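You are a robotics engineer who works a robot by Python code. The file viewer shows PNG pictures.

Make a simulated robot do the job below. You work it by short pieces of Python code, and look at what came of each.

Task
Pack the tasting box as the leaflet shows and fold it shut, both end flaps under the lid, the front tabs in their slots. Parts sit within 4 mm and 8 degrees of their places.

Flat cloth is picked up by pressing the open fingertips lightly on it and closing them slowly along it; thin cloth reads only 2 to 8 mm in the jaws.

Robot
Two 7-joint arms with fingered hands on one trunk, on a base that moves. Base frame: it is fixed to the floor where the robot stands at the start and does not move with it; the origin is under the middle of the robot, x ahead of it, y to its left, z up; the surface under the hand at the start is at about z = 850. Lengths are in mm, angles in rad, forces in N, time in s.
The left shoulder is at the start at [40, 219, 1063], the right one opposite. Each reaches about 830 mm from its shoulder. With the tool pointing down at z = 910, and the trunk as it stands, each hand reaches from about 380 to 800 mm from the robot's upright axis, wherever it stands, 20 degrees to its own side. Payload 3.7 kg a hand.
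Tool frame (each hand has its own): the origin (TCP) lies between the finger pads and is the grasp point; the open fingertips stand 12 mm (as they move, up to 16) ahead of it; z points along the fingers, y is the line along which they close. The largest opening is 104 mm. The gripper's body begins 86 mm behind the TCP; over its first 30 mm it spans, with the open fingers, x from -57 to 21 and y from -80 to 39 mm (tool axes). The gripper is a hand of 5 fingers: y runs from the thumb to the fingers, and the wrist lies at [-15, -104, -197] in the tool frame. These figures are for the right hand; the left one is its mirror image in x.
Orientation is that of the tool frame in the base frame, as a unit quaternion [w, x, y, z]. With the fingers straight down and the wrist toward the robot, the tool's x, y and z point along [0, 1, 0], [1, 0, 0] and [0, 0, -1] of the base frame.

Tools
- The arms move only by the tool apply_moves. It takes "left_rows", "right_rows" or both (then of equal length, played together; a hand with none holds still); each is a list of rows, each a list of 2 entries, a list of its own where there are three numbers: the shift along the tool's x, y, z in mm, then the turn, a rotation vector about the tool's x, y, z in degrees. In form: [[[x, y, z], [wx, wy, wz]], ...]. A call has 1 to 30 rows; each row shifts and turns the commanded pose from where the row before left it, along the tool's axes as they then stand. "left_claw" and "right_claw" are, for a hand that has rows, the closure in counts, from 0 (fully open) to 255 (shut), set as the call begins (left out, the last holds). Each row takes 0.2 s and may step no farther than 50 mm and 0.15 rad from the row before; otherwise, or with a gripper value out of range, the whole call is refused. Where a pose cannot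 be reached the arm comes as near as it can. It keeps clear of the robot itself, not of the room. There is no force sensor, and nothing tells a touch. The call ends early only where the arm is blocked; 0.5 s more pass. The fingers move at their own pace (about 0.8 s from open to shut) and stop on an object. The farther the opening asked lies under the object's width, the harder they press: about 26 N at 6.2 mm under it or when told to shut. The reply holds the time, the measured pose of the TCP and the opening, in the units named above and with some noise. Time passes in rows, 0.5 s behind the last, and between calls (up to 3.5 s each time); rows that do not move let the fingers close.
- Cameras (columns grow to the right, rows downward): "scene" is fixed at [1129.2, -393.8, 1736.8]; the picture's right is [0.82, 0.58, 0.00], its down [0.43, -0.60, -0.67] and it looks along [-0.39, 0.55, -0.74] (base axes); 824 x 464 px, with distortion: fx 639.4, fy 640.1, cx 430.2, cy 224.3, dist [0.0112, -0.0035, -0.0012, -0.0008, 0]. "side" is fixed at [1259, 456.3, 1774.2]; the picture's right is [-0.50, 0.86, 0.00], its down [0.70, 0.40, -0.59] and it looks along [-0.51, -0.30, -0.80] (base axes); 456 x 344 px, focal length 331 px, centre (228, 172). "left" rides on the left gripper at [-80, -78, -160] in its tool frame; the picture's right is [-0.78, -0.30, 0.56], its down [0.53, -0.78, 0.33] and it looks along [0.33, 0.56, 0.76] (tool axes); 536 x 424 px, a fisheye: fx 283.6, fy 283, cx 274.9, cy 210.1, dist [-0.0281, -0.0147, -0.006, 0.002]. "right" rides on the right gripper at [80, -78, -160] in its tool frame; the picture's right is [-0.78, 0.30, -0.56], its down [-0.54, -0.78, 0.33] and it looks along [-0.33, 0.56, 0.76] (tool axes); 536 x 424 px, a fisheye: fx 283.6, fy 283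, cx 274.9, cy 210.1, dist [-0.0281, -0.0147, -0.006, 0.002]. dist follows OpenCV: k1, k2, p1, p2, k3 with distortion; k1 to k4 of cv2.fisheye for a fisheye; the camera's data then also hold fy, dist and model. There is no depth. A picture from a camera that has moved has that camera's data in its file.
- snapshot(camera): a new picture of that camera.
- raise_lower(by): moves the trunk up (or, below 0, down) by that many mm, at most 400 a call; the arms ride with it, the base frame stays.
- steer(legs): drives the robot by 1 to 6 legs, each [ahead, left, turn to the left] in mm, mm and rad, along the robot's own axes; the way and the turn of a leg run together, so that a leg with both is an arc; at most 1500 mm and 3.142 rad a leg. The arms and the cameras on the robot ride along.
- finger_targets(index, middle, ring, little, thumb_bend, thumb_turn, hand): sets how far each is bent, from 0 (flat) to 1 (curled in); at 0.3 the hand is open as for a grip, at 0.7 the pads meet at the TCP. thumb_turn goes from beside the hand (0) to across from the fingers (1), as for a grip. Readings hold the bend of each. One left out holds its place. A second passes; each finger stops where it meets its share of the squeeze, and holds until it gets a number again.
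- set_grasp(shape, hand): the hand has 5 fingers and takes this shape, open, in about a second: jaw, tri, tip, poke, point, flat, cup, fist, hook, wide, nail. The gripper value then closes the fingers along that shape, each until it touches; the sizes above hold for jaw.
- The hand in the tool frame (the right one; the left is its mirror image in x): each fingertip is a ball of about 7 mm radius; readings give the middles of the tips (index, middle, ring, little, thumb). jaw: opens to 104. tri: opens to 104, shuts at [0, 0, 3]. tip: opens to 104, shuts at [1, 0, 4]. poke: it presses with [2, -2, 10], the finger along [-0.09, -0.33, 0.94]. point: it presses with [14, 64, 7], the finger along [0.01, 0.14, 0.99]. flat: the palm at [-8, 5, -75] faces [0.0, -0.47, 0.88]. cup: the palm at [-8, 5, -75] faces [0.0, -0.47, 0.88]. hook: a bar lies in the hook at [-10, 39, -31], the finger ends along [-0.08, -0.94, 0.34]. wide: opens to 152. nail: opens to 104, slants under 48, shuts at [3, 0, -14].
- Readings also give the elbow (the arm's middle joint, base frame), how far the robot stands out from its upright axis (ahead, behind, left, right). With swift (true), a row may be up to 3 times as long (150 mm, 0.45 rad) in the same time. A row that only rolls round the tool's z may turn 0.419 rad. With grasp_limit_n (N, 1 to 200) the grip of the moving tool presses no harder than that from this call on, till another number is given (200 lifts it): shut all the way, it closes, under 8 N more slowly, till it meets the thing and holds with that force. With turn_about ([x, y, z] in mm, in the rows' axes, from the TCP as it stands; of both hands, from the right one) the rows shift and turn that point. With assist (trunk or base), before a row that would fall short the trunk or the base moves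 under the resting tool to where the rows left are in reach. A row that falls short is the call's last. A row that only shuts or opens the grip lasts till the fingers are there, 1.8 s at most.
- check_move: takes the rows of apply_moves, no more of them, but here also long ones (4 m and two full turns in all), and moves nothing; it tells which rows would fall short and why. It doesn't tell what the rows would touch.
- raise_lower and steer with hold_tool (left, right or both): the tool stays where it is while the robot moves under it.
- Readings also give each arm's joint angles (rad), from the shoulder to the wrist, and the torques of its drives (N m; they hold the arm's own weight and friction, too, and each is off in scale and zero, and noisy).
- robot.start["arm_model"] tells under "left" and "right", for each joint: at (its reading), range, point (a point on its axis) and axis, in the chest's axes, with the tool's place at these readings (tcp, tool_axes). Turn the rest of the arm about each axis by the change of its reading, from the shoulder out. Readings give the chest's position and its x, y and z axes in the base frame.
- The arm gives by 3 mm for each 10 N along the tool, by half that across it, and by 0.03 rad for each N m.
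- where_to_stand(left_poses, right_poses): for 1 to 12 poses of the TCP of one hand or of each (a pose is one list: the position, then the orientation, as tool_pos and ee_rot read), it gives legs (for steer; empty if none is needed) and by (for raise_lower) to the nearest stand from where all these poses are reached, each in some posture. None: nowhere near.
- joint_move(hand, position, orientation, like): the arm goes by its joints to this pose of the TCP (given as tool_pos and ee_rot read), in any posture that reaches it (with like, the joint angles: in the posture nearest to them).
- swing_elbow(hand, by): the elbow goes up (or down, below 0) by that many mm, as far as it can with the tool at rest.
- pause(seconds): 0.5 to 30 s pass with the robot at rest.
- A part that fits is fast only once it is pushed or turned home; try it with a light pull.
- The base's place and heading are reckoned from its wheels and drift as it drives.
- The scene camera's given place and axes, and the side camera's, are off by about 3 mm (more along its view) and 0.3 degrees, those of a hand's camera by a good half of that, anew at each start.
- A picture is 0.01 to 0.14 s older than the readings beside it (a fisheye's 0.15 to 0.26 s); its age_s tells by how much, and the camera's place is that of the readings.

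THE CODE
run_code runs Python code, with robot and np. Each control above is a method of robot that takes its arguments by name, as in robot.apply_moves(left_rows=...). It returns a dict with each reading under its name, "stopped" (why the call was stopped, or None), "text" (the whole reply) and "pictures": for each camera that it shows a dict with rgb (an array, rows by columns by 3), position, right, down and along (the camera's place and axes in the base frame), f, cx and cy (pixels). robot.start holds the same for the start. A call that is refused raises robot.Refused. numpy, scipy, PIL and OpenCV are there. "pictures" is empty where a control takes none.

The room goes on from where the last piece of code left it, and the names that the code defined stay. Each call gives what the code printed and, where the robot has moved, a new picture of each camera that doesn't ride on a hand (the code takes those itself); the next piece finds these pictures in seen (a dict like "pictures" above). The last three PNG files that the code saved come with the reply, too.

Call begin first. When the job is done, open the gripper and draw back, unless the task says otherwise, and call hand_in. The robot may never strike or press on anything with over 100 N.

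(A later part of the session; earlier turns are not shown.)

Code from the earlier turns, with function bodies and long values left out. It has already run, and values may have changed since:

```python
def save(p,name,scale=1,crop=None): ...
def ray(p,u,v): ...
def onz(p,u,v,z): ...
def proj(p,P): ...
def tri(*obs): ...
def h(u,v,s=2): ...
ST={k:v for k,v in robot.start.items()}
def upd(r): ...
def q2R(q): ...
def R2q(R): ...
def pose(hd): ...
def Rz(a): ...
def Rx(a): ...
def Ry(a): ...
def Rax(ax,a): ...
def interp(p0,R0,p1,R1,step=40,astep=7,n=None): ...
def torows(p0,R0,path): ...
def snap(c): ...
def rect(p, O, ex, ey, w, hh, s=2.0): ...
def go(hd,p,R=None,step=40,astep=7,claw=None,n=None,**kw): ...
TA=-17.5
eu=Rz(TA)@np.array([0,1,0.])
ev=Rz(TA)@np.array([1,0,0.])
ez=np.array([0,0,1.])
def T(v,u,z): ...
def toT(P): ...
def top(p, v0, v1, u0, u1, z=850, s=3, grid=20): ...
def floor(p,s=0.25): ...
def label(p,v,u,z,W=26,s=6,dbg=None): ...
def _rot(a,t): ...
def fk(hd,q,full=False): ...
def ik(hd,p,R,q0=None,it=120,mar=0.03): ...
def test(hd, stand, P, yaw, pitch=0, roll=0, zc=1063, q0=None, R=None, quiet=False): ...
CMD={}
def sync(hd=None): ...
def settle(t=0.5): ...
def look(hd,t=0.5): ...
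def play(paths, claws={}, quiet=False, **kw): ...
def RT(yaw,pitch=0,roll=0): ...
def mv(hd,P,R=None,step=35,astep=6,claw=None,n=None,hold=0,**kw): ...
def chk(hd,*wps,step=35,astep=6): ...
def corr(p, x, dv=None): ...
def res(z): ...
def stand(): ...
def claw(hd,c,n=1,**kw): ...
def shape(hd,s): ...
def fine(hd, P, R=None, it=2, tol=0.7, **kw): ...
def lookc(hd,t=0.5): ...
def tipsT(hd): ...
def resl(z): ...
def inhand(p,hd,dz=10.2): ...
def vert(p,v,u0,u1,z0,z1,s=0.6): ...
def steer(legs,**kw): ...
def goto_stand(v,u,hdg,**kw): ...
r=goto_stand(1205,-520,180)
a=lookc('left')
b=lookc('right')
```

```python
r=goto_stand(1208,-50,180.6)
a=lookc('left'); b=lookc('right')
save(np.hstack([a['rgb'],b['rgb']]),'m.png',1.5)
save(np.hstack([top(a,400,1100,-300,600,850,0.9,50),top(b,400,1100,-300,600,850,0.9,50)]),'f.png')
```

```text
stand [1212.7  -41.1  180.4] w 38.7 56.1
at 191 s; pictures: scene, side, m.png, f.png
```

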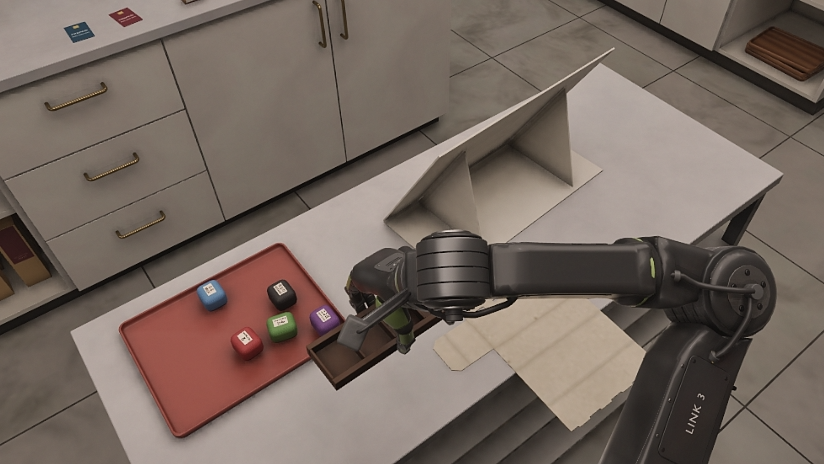

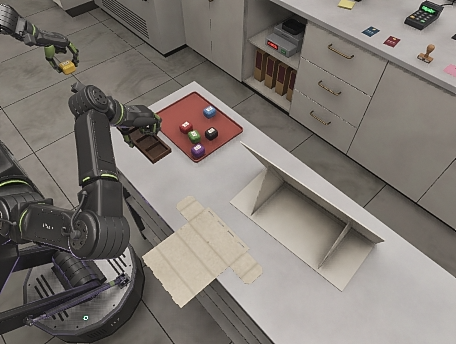

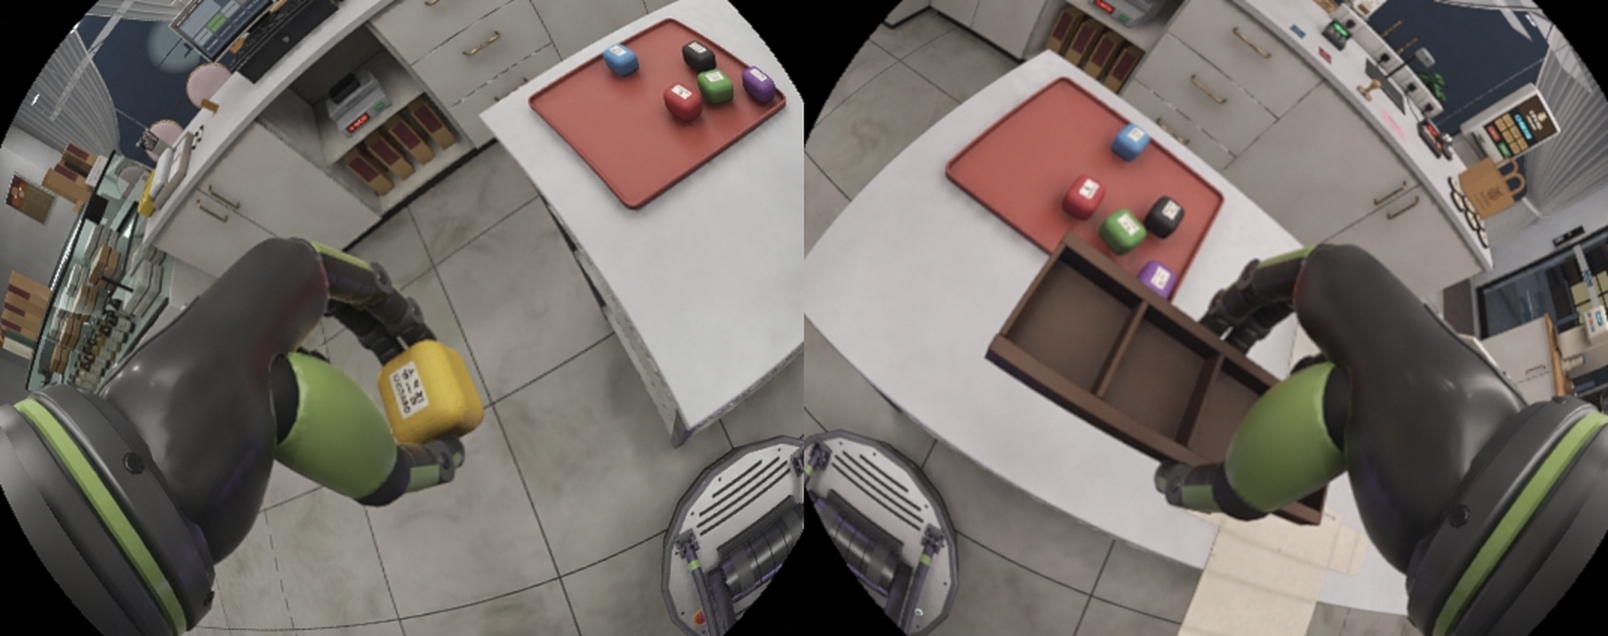

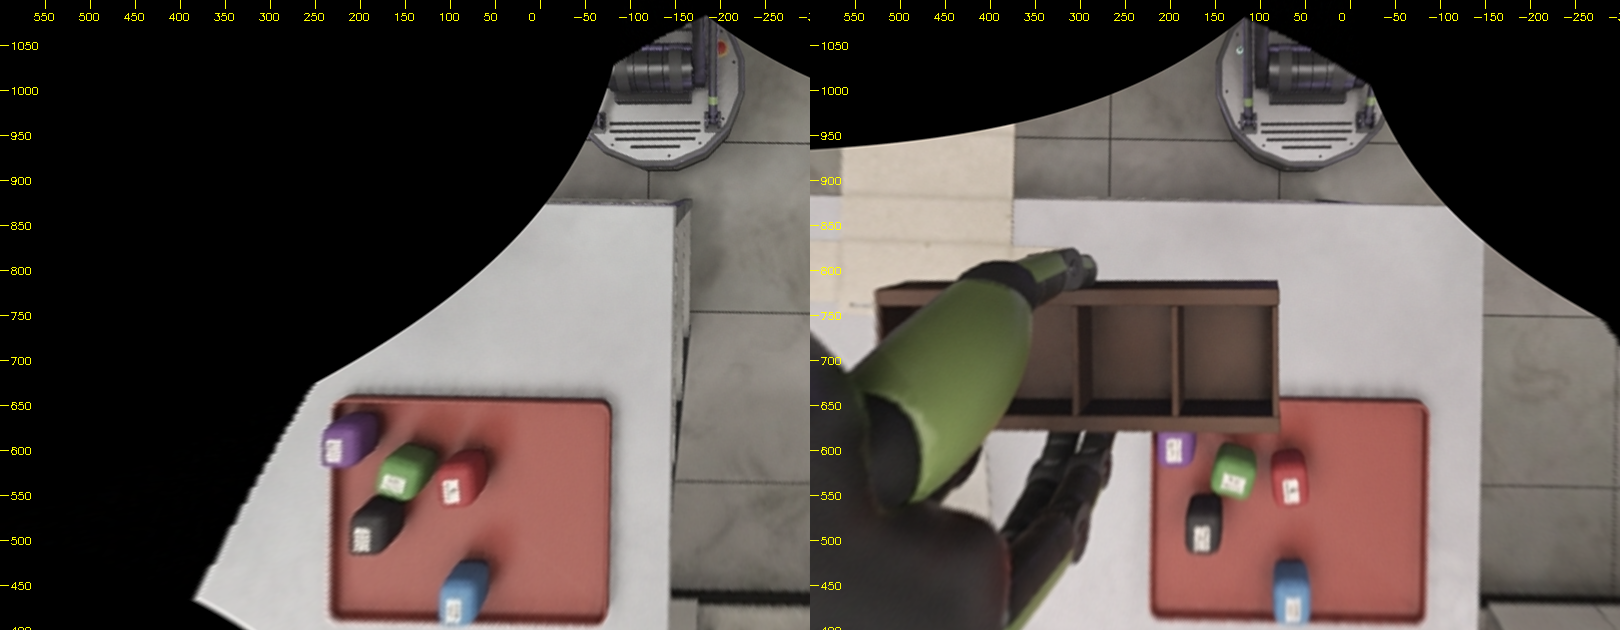

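```python
r=goto_stand(1218,335,179.3)
TO=np.zeros(3); TA0=-17.5
def setframe(ta,to):
    global TA,TO,eu,ev
    TA=ta; TO=np.array(to,float); eu=Rz(TA)@np.array([0,1,0.]); ev=Rz(TA)@np.array([1,0,0.])
def T(v,u,z): return TO+v*ev+u*eu+z*ez
def dirT(d): d=np.array(d,float); return np.array([d@ev,d@eu,d[2]])
def toT(P): return dirT(np.array(P,float)-TO)
def fixed(name):
    p=dict(snap(name)); Rr=Rz(TA-TA0)
    p['position']=TO+Rr@np.array(p['position'])
    for k in('right','down','along'): p[k]=Rr@np.array(p[k])
    return p
def inhand(p,hd,dz=10.2):
    t=toT(p['tcp']); c,an,a,b=label(p,t[0],t[1],t[2]+dz); d=p['R'].T@(T(*c)-p['tcp'])
    yv=dirT(p['R'][:,1]); ya=np.degrees(np.arctan2(yv[1],yv[0])); da=(an-ya+90)%180-90
    print('in hand: label at',d.round(1),'turn',round(da,1),'size',round(a,1),round(b,1)); return d,da
a=lookc('left'); b=lookc('right')
save(np.hstack([a['rgb'],b['rgb']]),'m.png',1.5)
save(np.hstack([top(a,700,1040,260,660,851.5,2),top(b,700,1040,260,660,851.5,2)]),'f.png')
print(ST['stands out'])
```

```text
stand [1214.3  338.8  179.4] w 38.5 56.1
[466.0, 399.0, 549.0, 557.0]
at 196 s; pictures: scene, side, m.png, f.png
```

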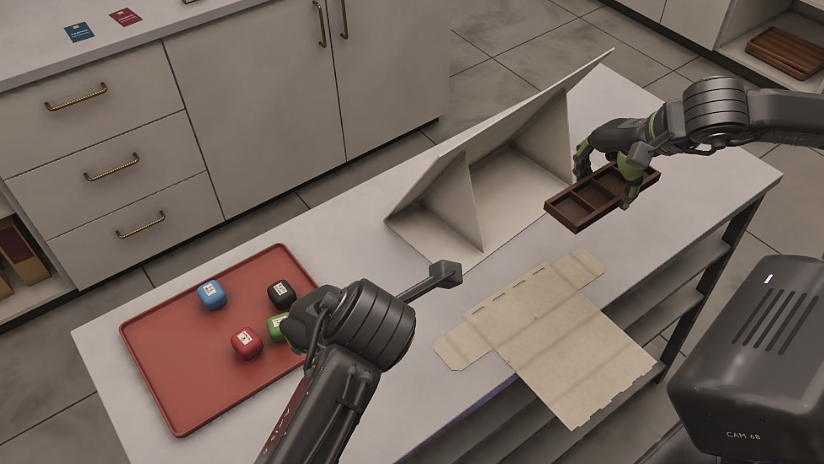

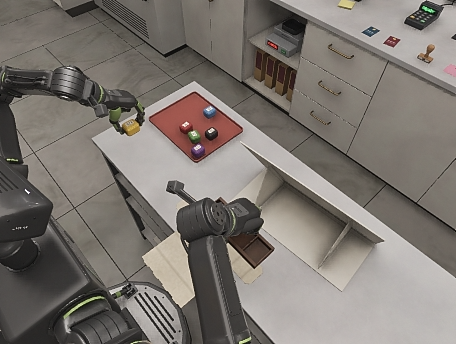

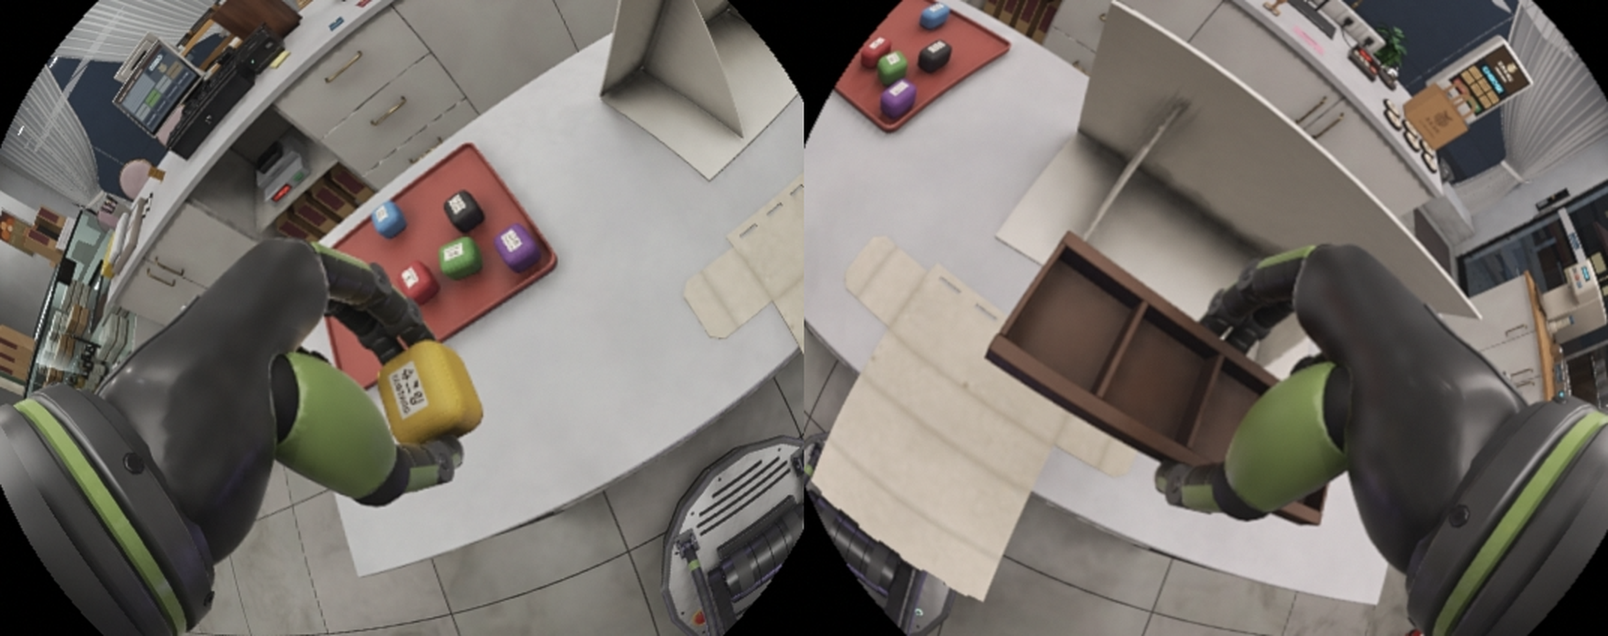

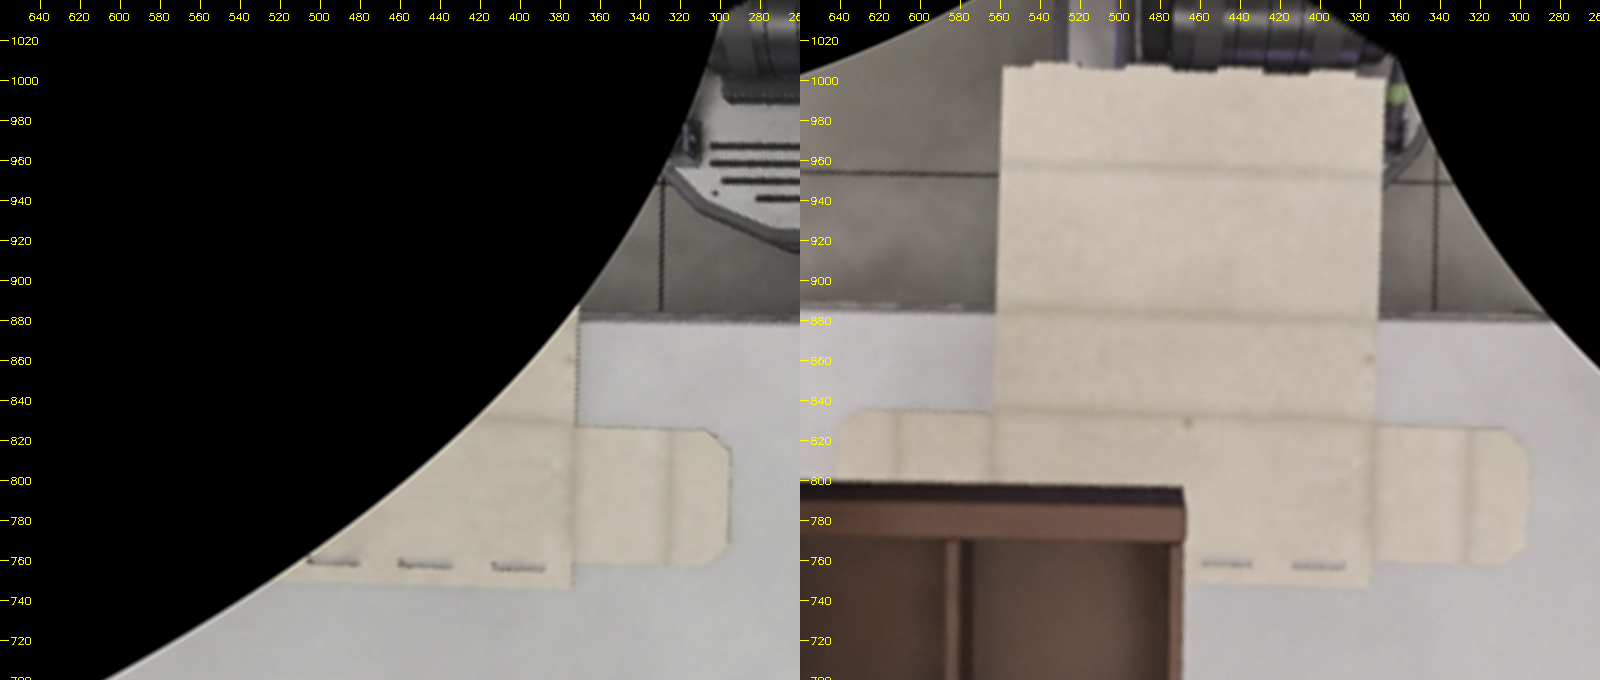

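```python
def reframe(meas,nominal,dang):
    # the point now read as meas (v,u) becomes nominal; the frame turns by dang
    P=T(meas[0],meas[1],0); ta=TA+dang
    setframe(ta,[0,0,0]); to=P-T(nominal[0],nominal[1],0); setframe(ta,to)
def stand():
    x,y,a=ST['robot x, y, heading']; t=toT([x,y,0]); return (t[0],t[1],np.degrees(a)-TA)
reframe((831.5,467.5),(828,464),-1.5); print(stand())
mv('right',(800,560,930),RT(180),step=25)
b=lookc('right')
mv('left',(820,230,960),RT(180),step=25)
a=lookc('left')
save(np.hstack([a['rgb'],b['rgb']]),'m.png',1.5)
save(top(b,730,900,280,600,851.5,4.5,10),'t.png'); save(top(a,730,900,280,600,851.5,4.5,10),'t2.png')
```

```text
(np.float64(1213.9879303169805), np.float64(345.27105382377096), np.float64(180.91787290397065))
right T [798.6 559.7 931. ] err [-1.4 -0.3  1. ] aerr [ 0.1 -0.1 -0.1] w 55.5
left T [821.9 232.7 957.8] err [ 1.9  2.7 -2.2] aerr [-0.  -0.2  0.2] w 37.3
at 201 s; pictures: scene, side, m.png, t.png, t2.png
```

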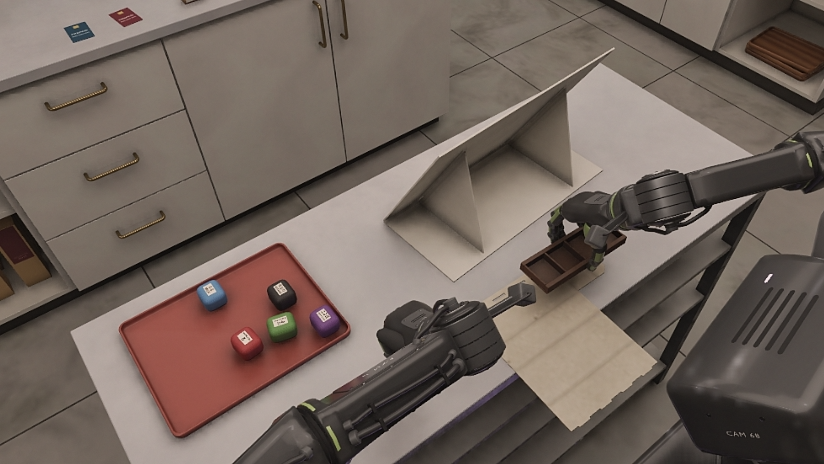

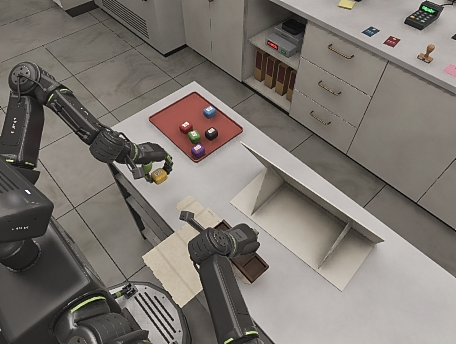

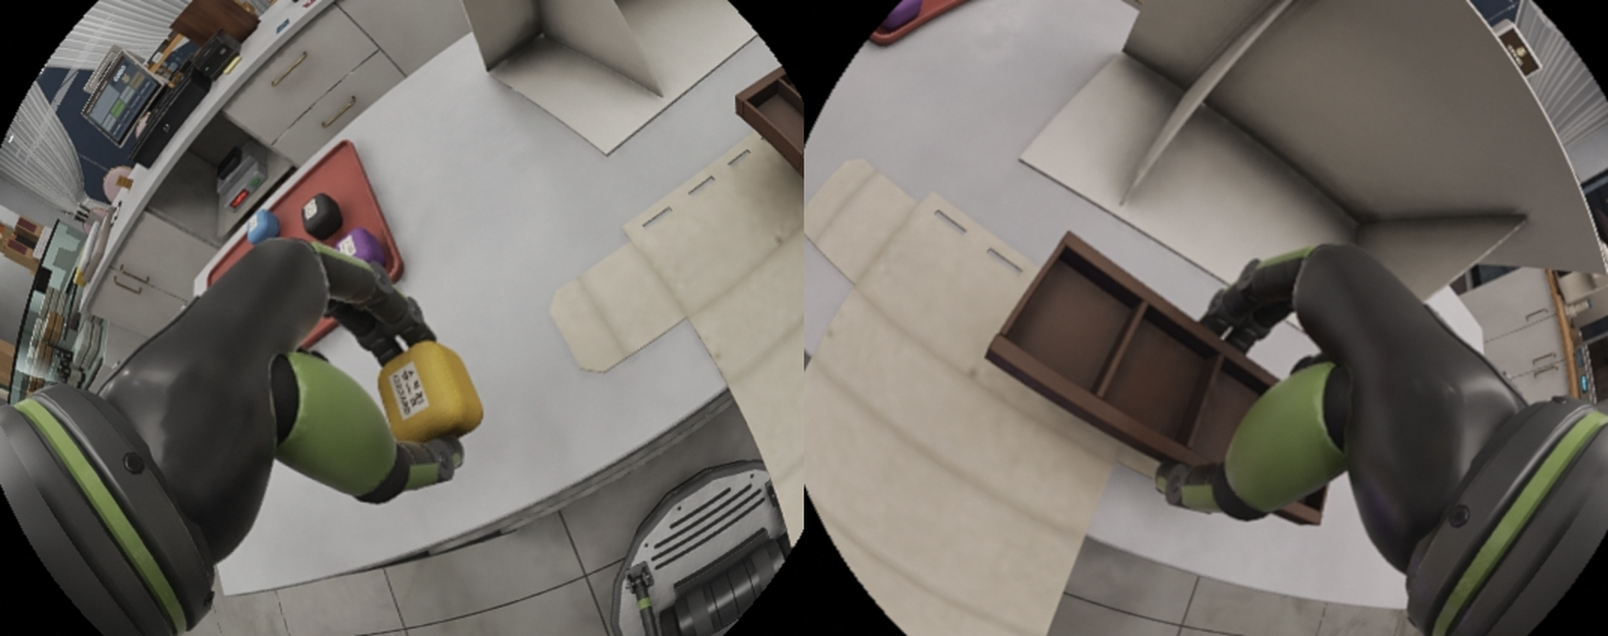

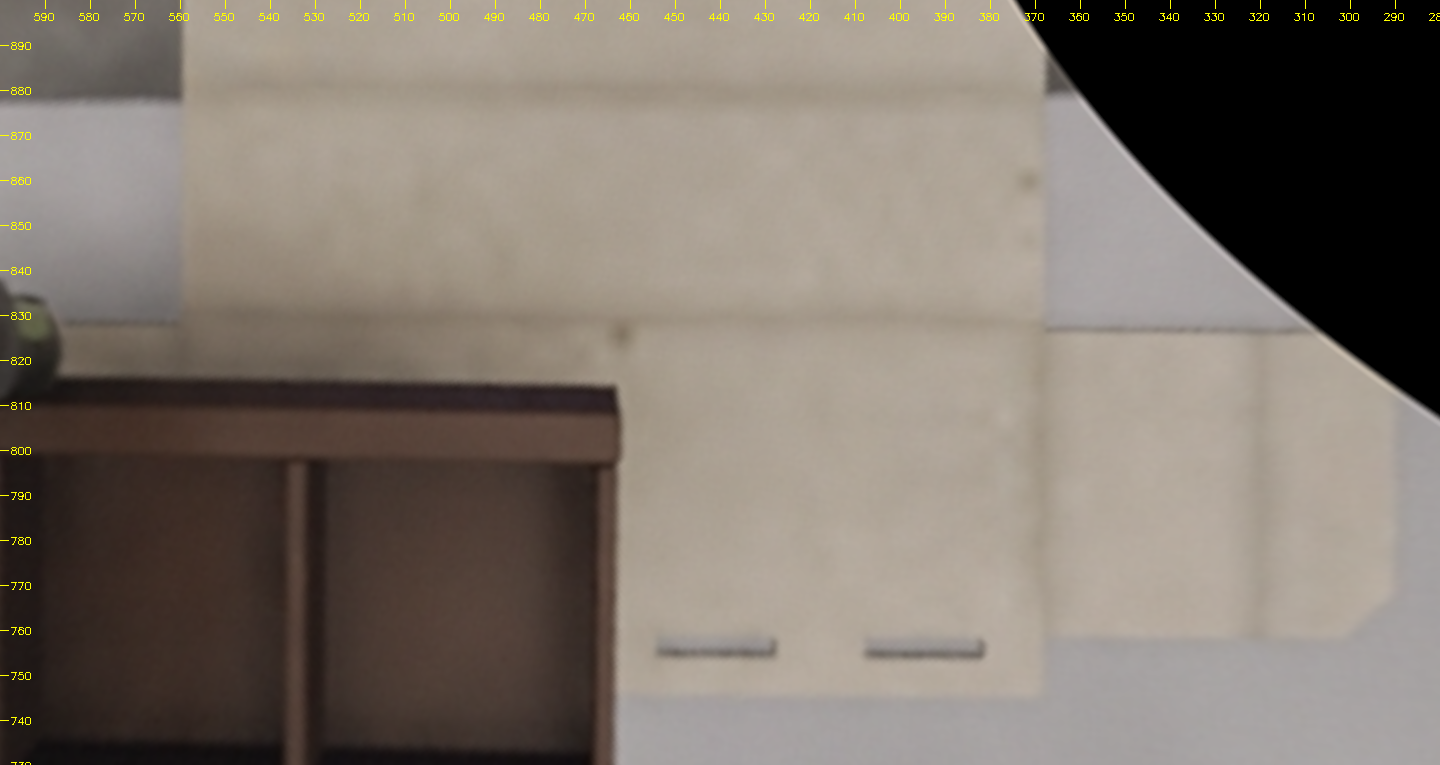

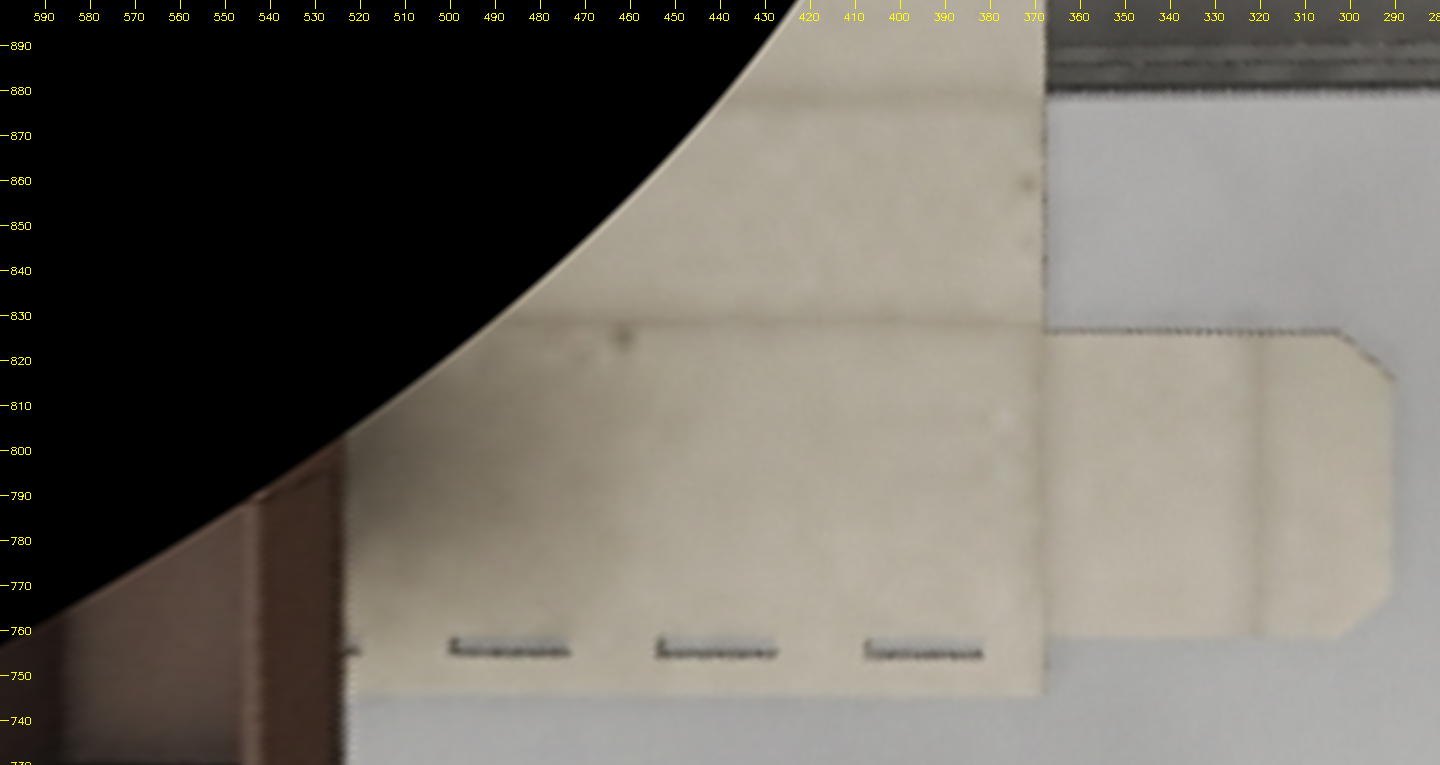

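```python
mv('right',(793,465,900),RT(180),step=20); mv('right',(793,465,878),step=8)
mv('left',(800,230,930),RT(200),step=25)
b=lookc('right'); a=lookc('left'); t=toT(b['tcp']); print(t)
save(b,'r.png',2); save(a,'l.png',2)
save(np.vstack([top(b,745,840,350,580,t[2]+1.4,5,10),top(a,745,840,350,580,t[2]+1.4,5,10)]),'t.png')
```

```text
right T [790.6 467.  900.8] err [-2.4  2.   0.8] aerr [-0.  -0.2 -0.2] w 56.8
right T [792.5 465.5 878. ] err [-0.5  0.5  0. ] aerr [-0.1 -0.1 -0.1] w 58.0
left T [801.4 229.9 927. ] err [ 1.4 -0.1 -3. ] aerr [-0.1  0.2  0.3] w 39.2
[792.49 465.18 878.1 ]
at 206 s; pictures: scene, side, r.png, l.png, t.png
```

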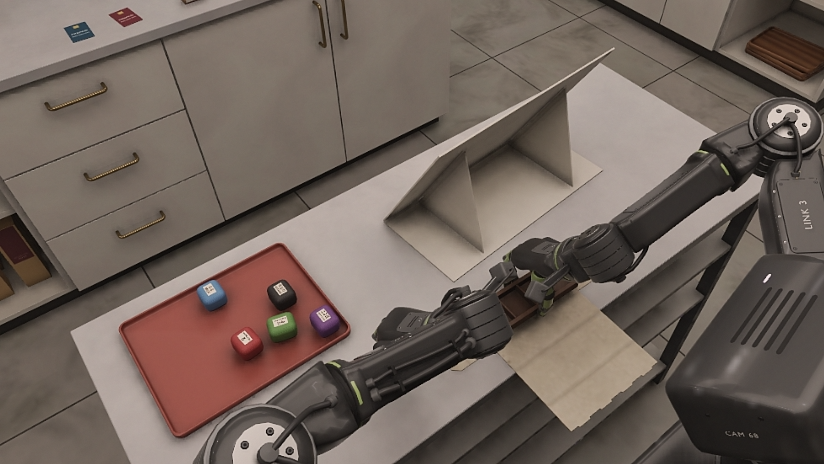

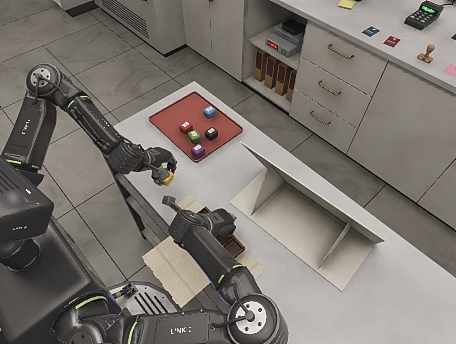

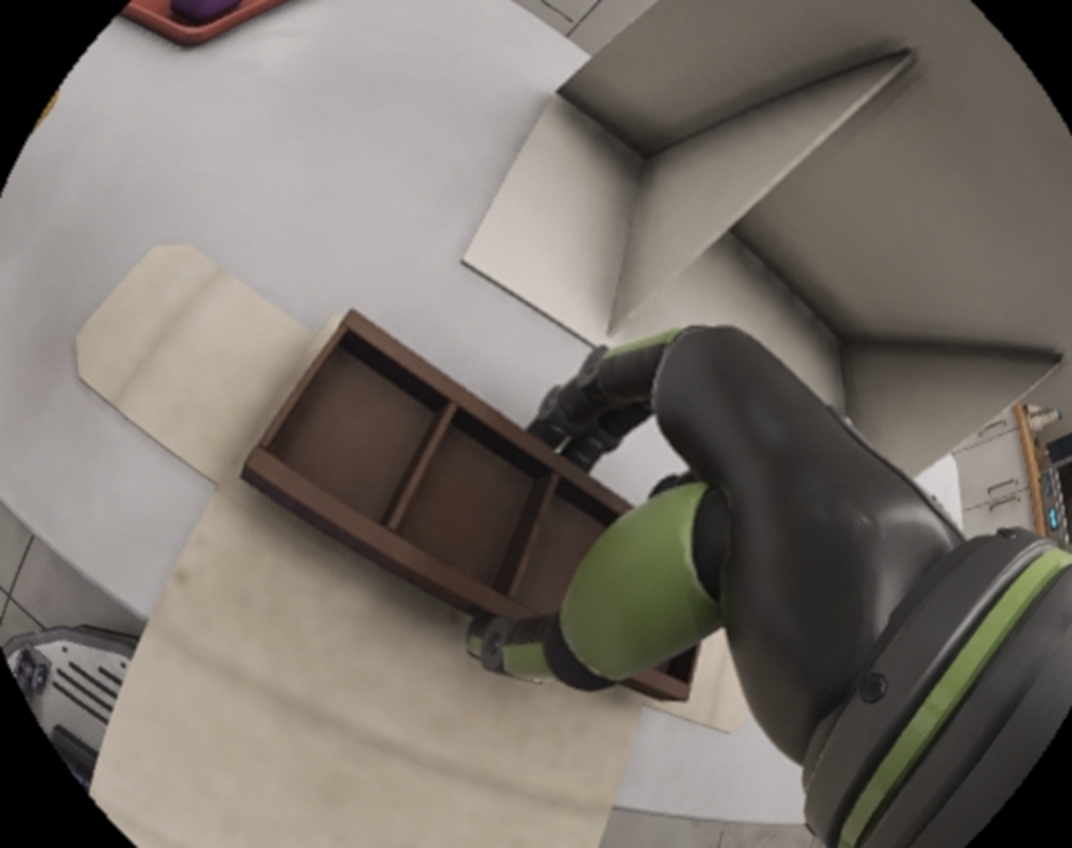

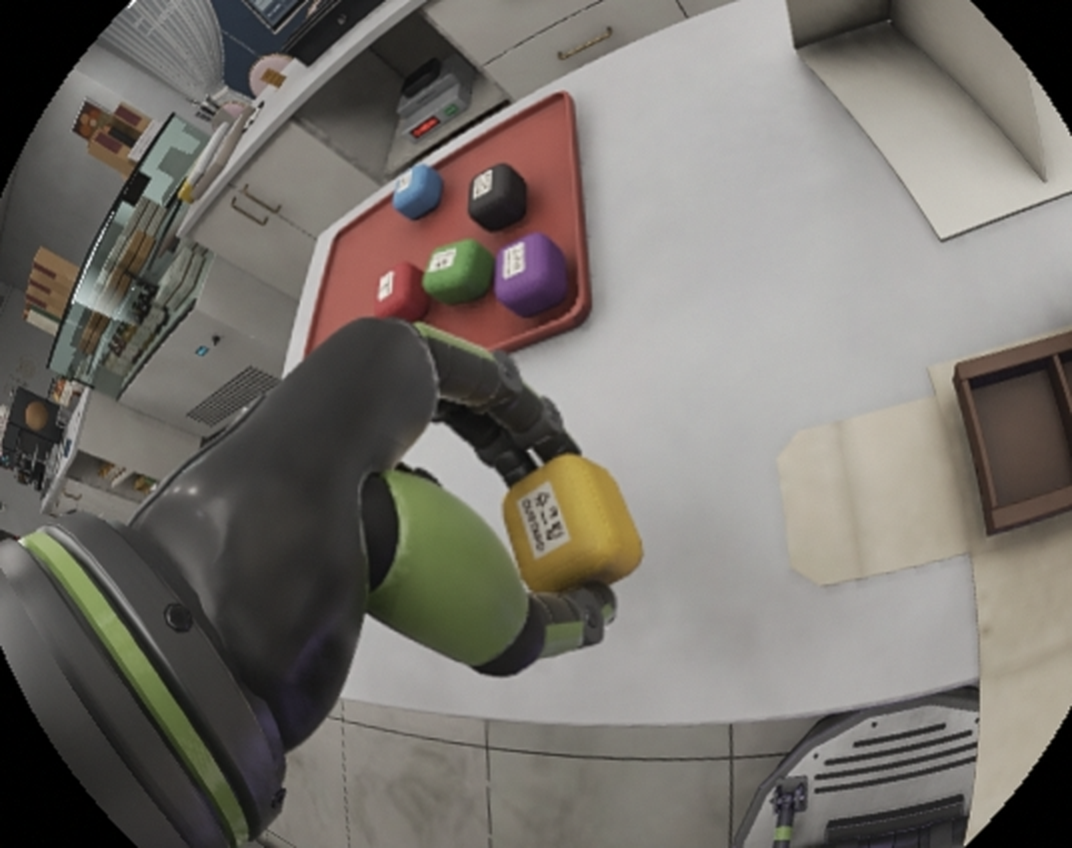

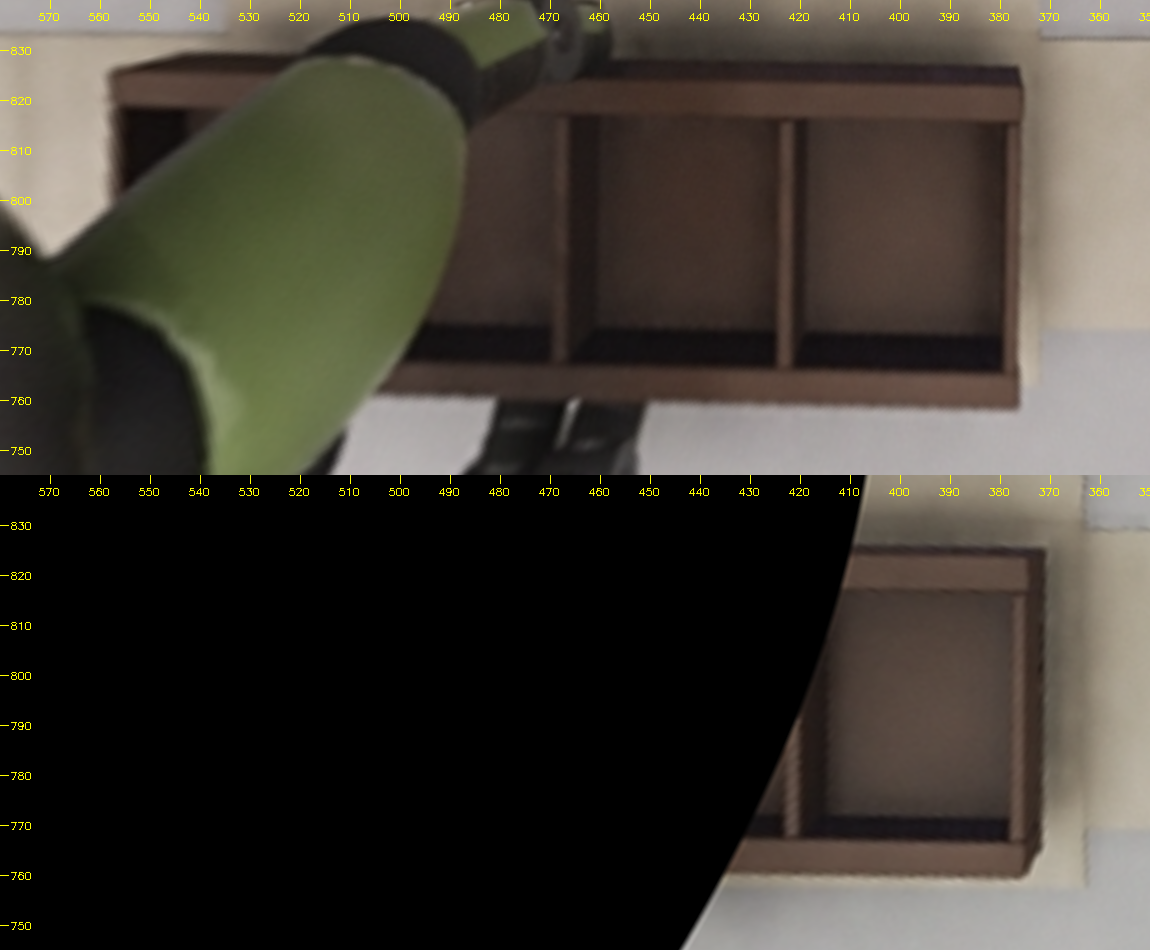

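```python
c=toT(CMD['right'][0])
mv('right',c+[0.6,-3.3,-8],RT(180.6),step=4); fine('right',(793.0,462.0,866),it=2,tol=0.6)
b=lookc('right'); a=lookc('left'); t=toT(b['tcp']); print(t)
save(np.vstack([top(b,745,840,350,580,t[2]+1.4,5,10),top(b,745,840,350,580,851.5,5,10)]),'t.png')
```

```text
right T [792.5 463.3 870.3] err [-1.1  1.6  0.3] aerr [-0.1 -0.1 -0.2] w 57.1
right fine [792.7 460.8 865.9] cmd [793.  460.9 865.8]
[792.72 460.81 865.9 ]
at 211 s; pictures: scene, side, t.png
```

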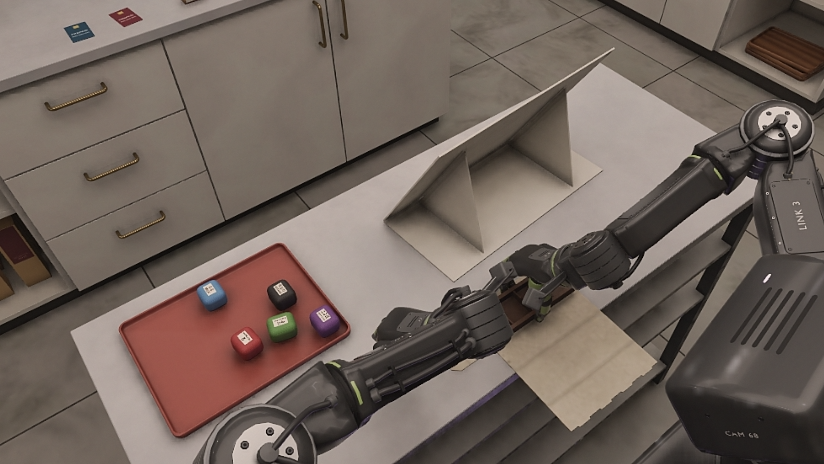

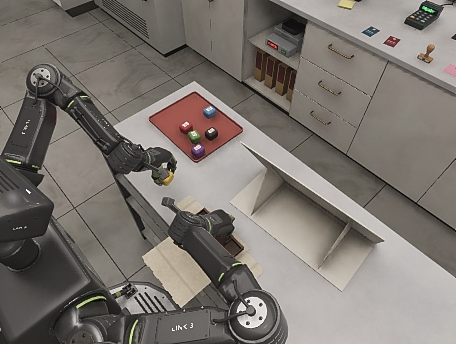

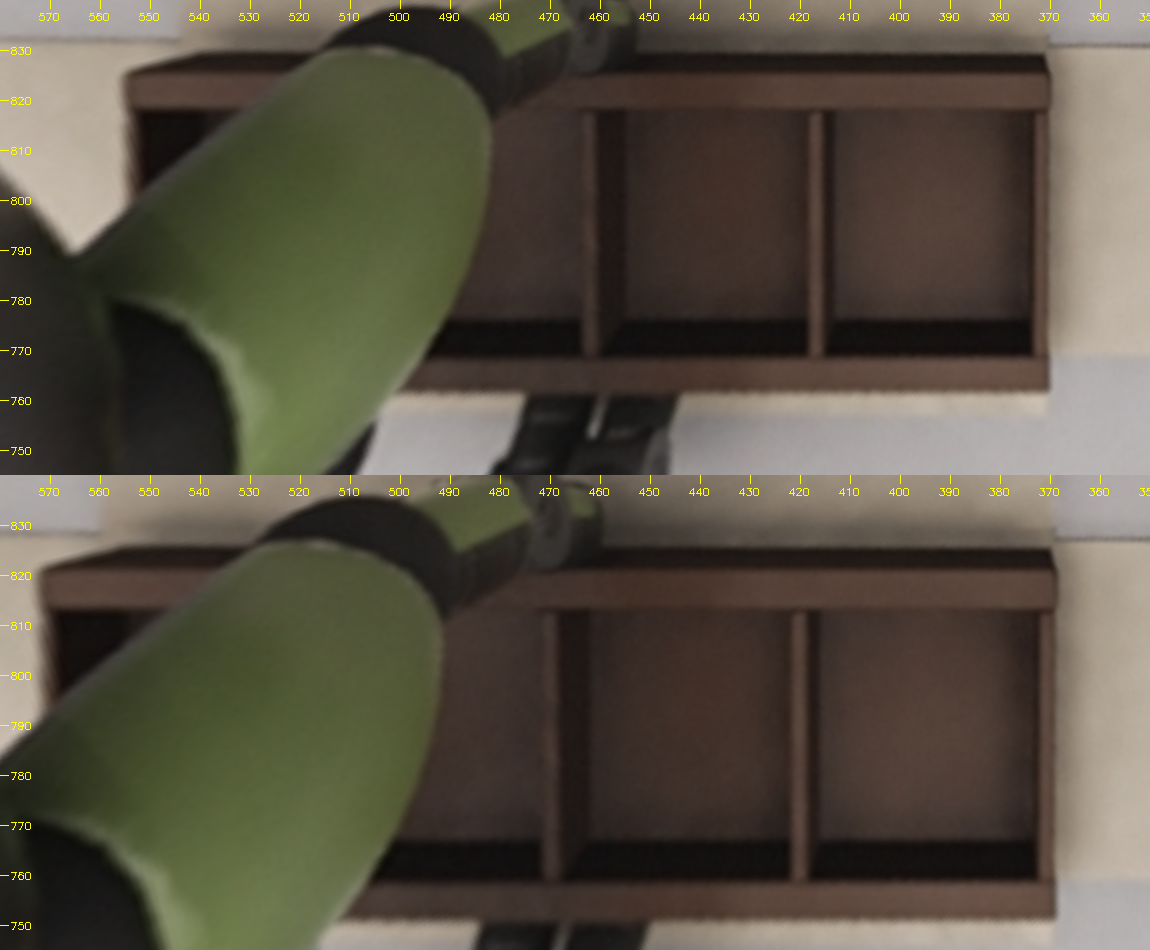

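```python
c=toT(CMD['right'][0])
mv('right',c+[0,0,4],step=4); mv('right',c+[-0.2,3.6,4],RT(180.4),step=2); settle(); print(toT(pose('right')[0]))
mv('right',c+[-0.2,3.0,0.3],step=2)
b=lookc('right'); t=toT(b['tcp']); print(t)
save(np.vstack([top(b,745,840,350,580,867,5,10),top(b,745,840,350,580,851.5,5,10)]),'t.png')
```

```text
right T [790.5 461.8 871.2] err [-2.6  0.9  1.4] aerr [-0.1 -0.1 -0.2] w 56.5
right T [790.8 465.1 870.3] err [-2.   0.6  0.5] aerr [-0.1 -0.1  0. ] w 56.5
[790.84 465.03 870.3 ]
right T [792.7 463.1 866.3] err [-0.2 -0.8  0.2] aerr [-0.1 -0.2  0. ] w 56.5
[792.7  463.03 866.4 ]
at 213 s; pictures: scene, side, t.png
```

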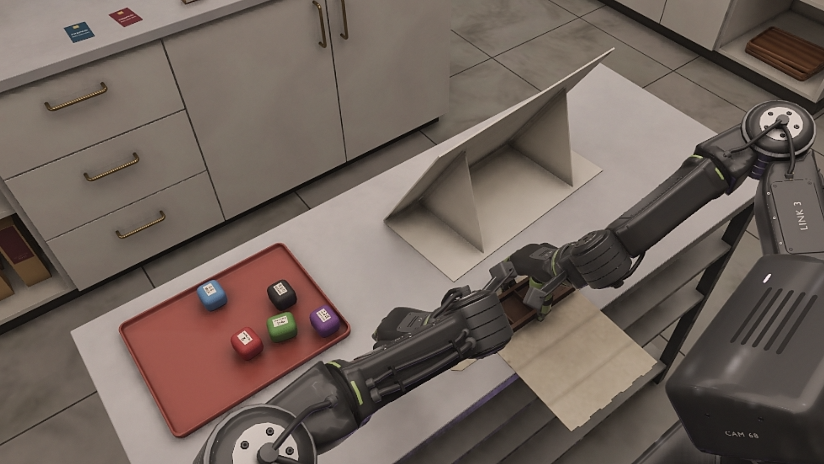

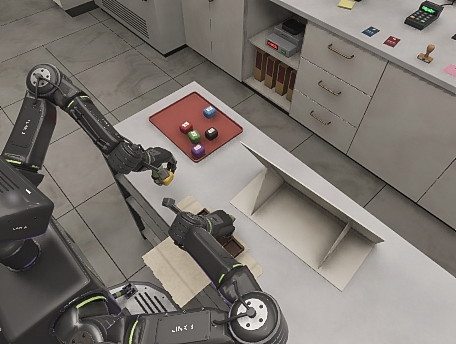

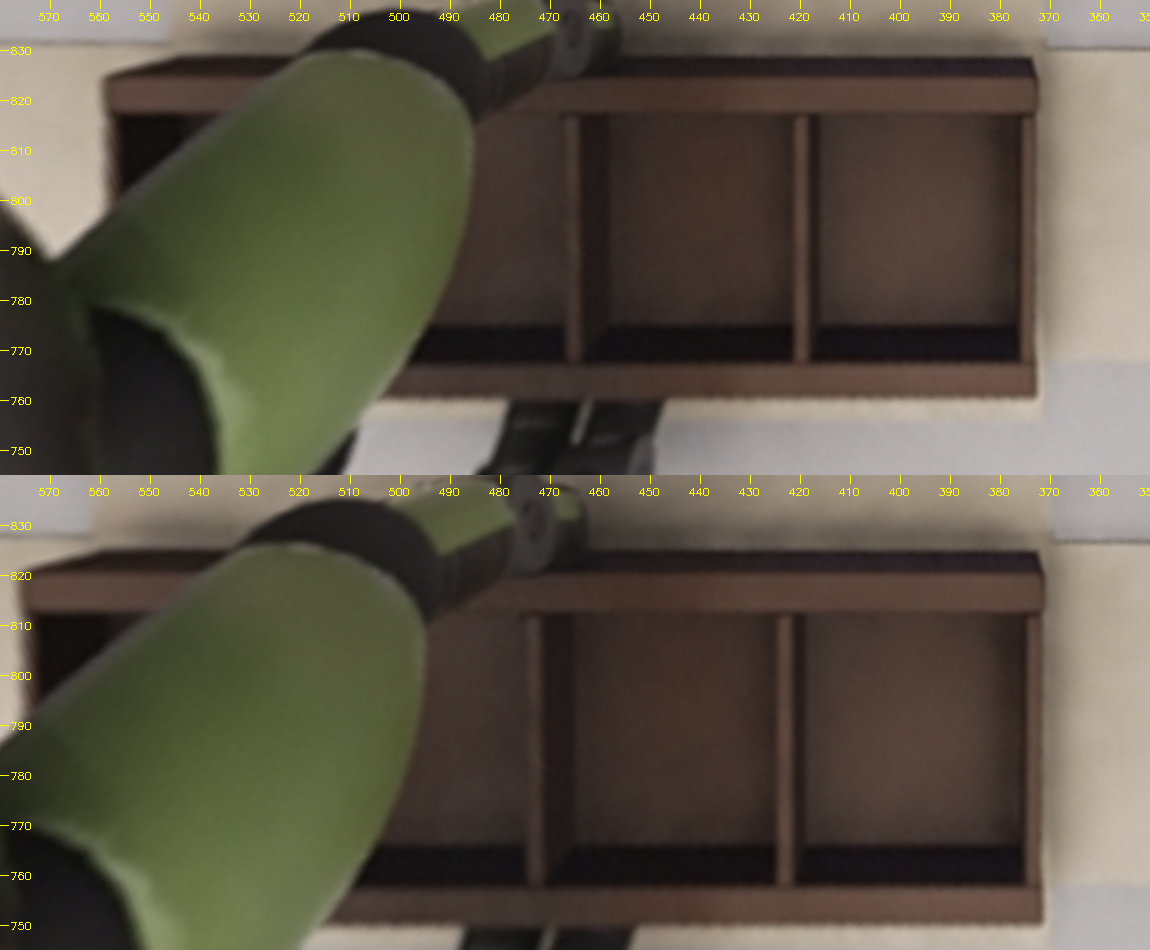

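```python
c=toT(CMD['right'][0]); mv('right',c+[0,0,-0.8],n=1)
claw('right',60); settle()
c=toT(CMD['right'][0]); mv('right',c+[0,0,25],step=8); mv('right',(800,600,950),RT(180),step=25)
b=lookc('right'); save(b,'r.png',2)
save(np.vstack([top(b,735,845,340,590,867,5,10),top(b,735,845,340,590,852,5,10)]),'t.png')
```

```text
right T [791.9 464.7 867.5] err [-0.9  0.7  2.2] aerr [-0.1 -0.1  0. ] w 56.5
right T [792.5 464.9 888. ] err [-0.3  0.9 -2.3] aerr [-0.1 -0.1  0. ] w 80.9
right T [801.4 602.3 951.3] err [1.4 2.3 1.3] aerr [-0.2  0.   0. ] w 80.9
at 219 s; pictures: scene, side, r.png, t.png
```

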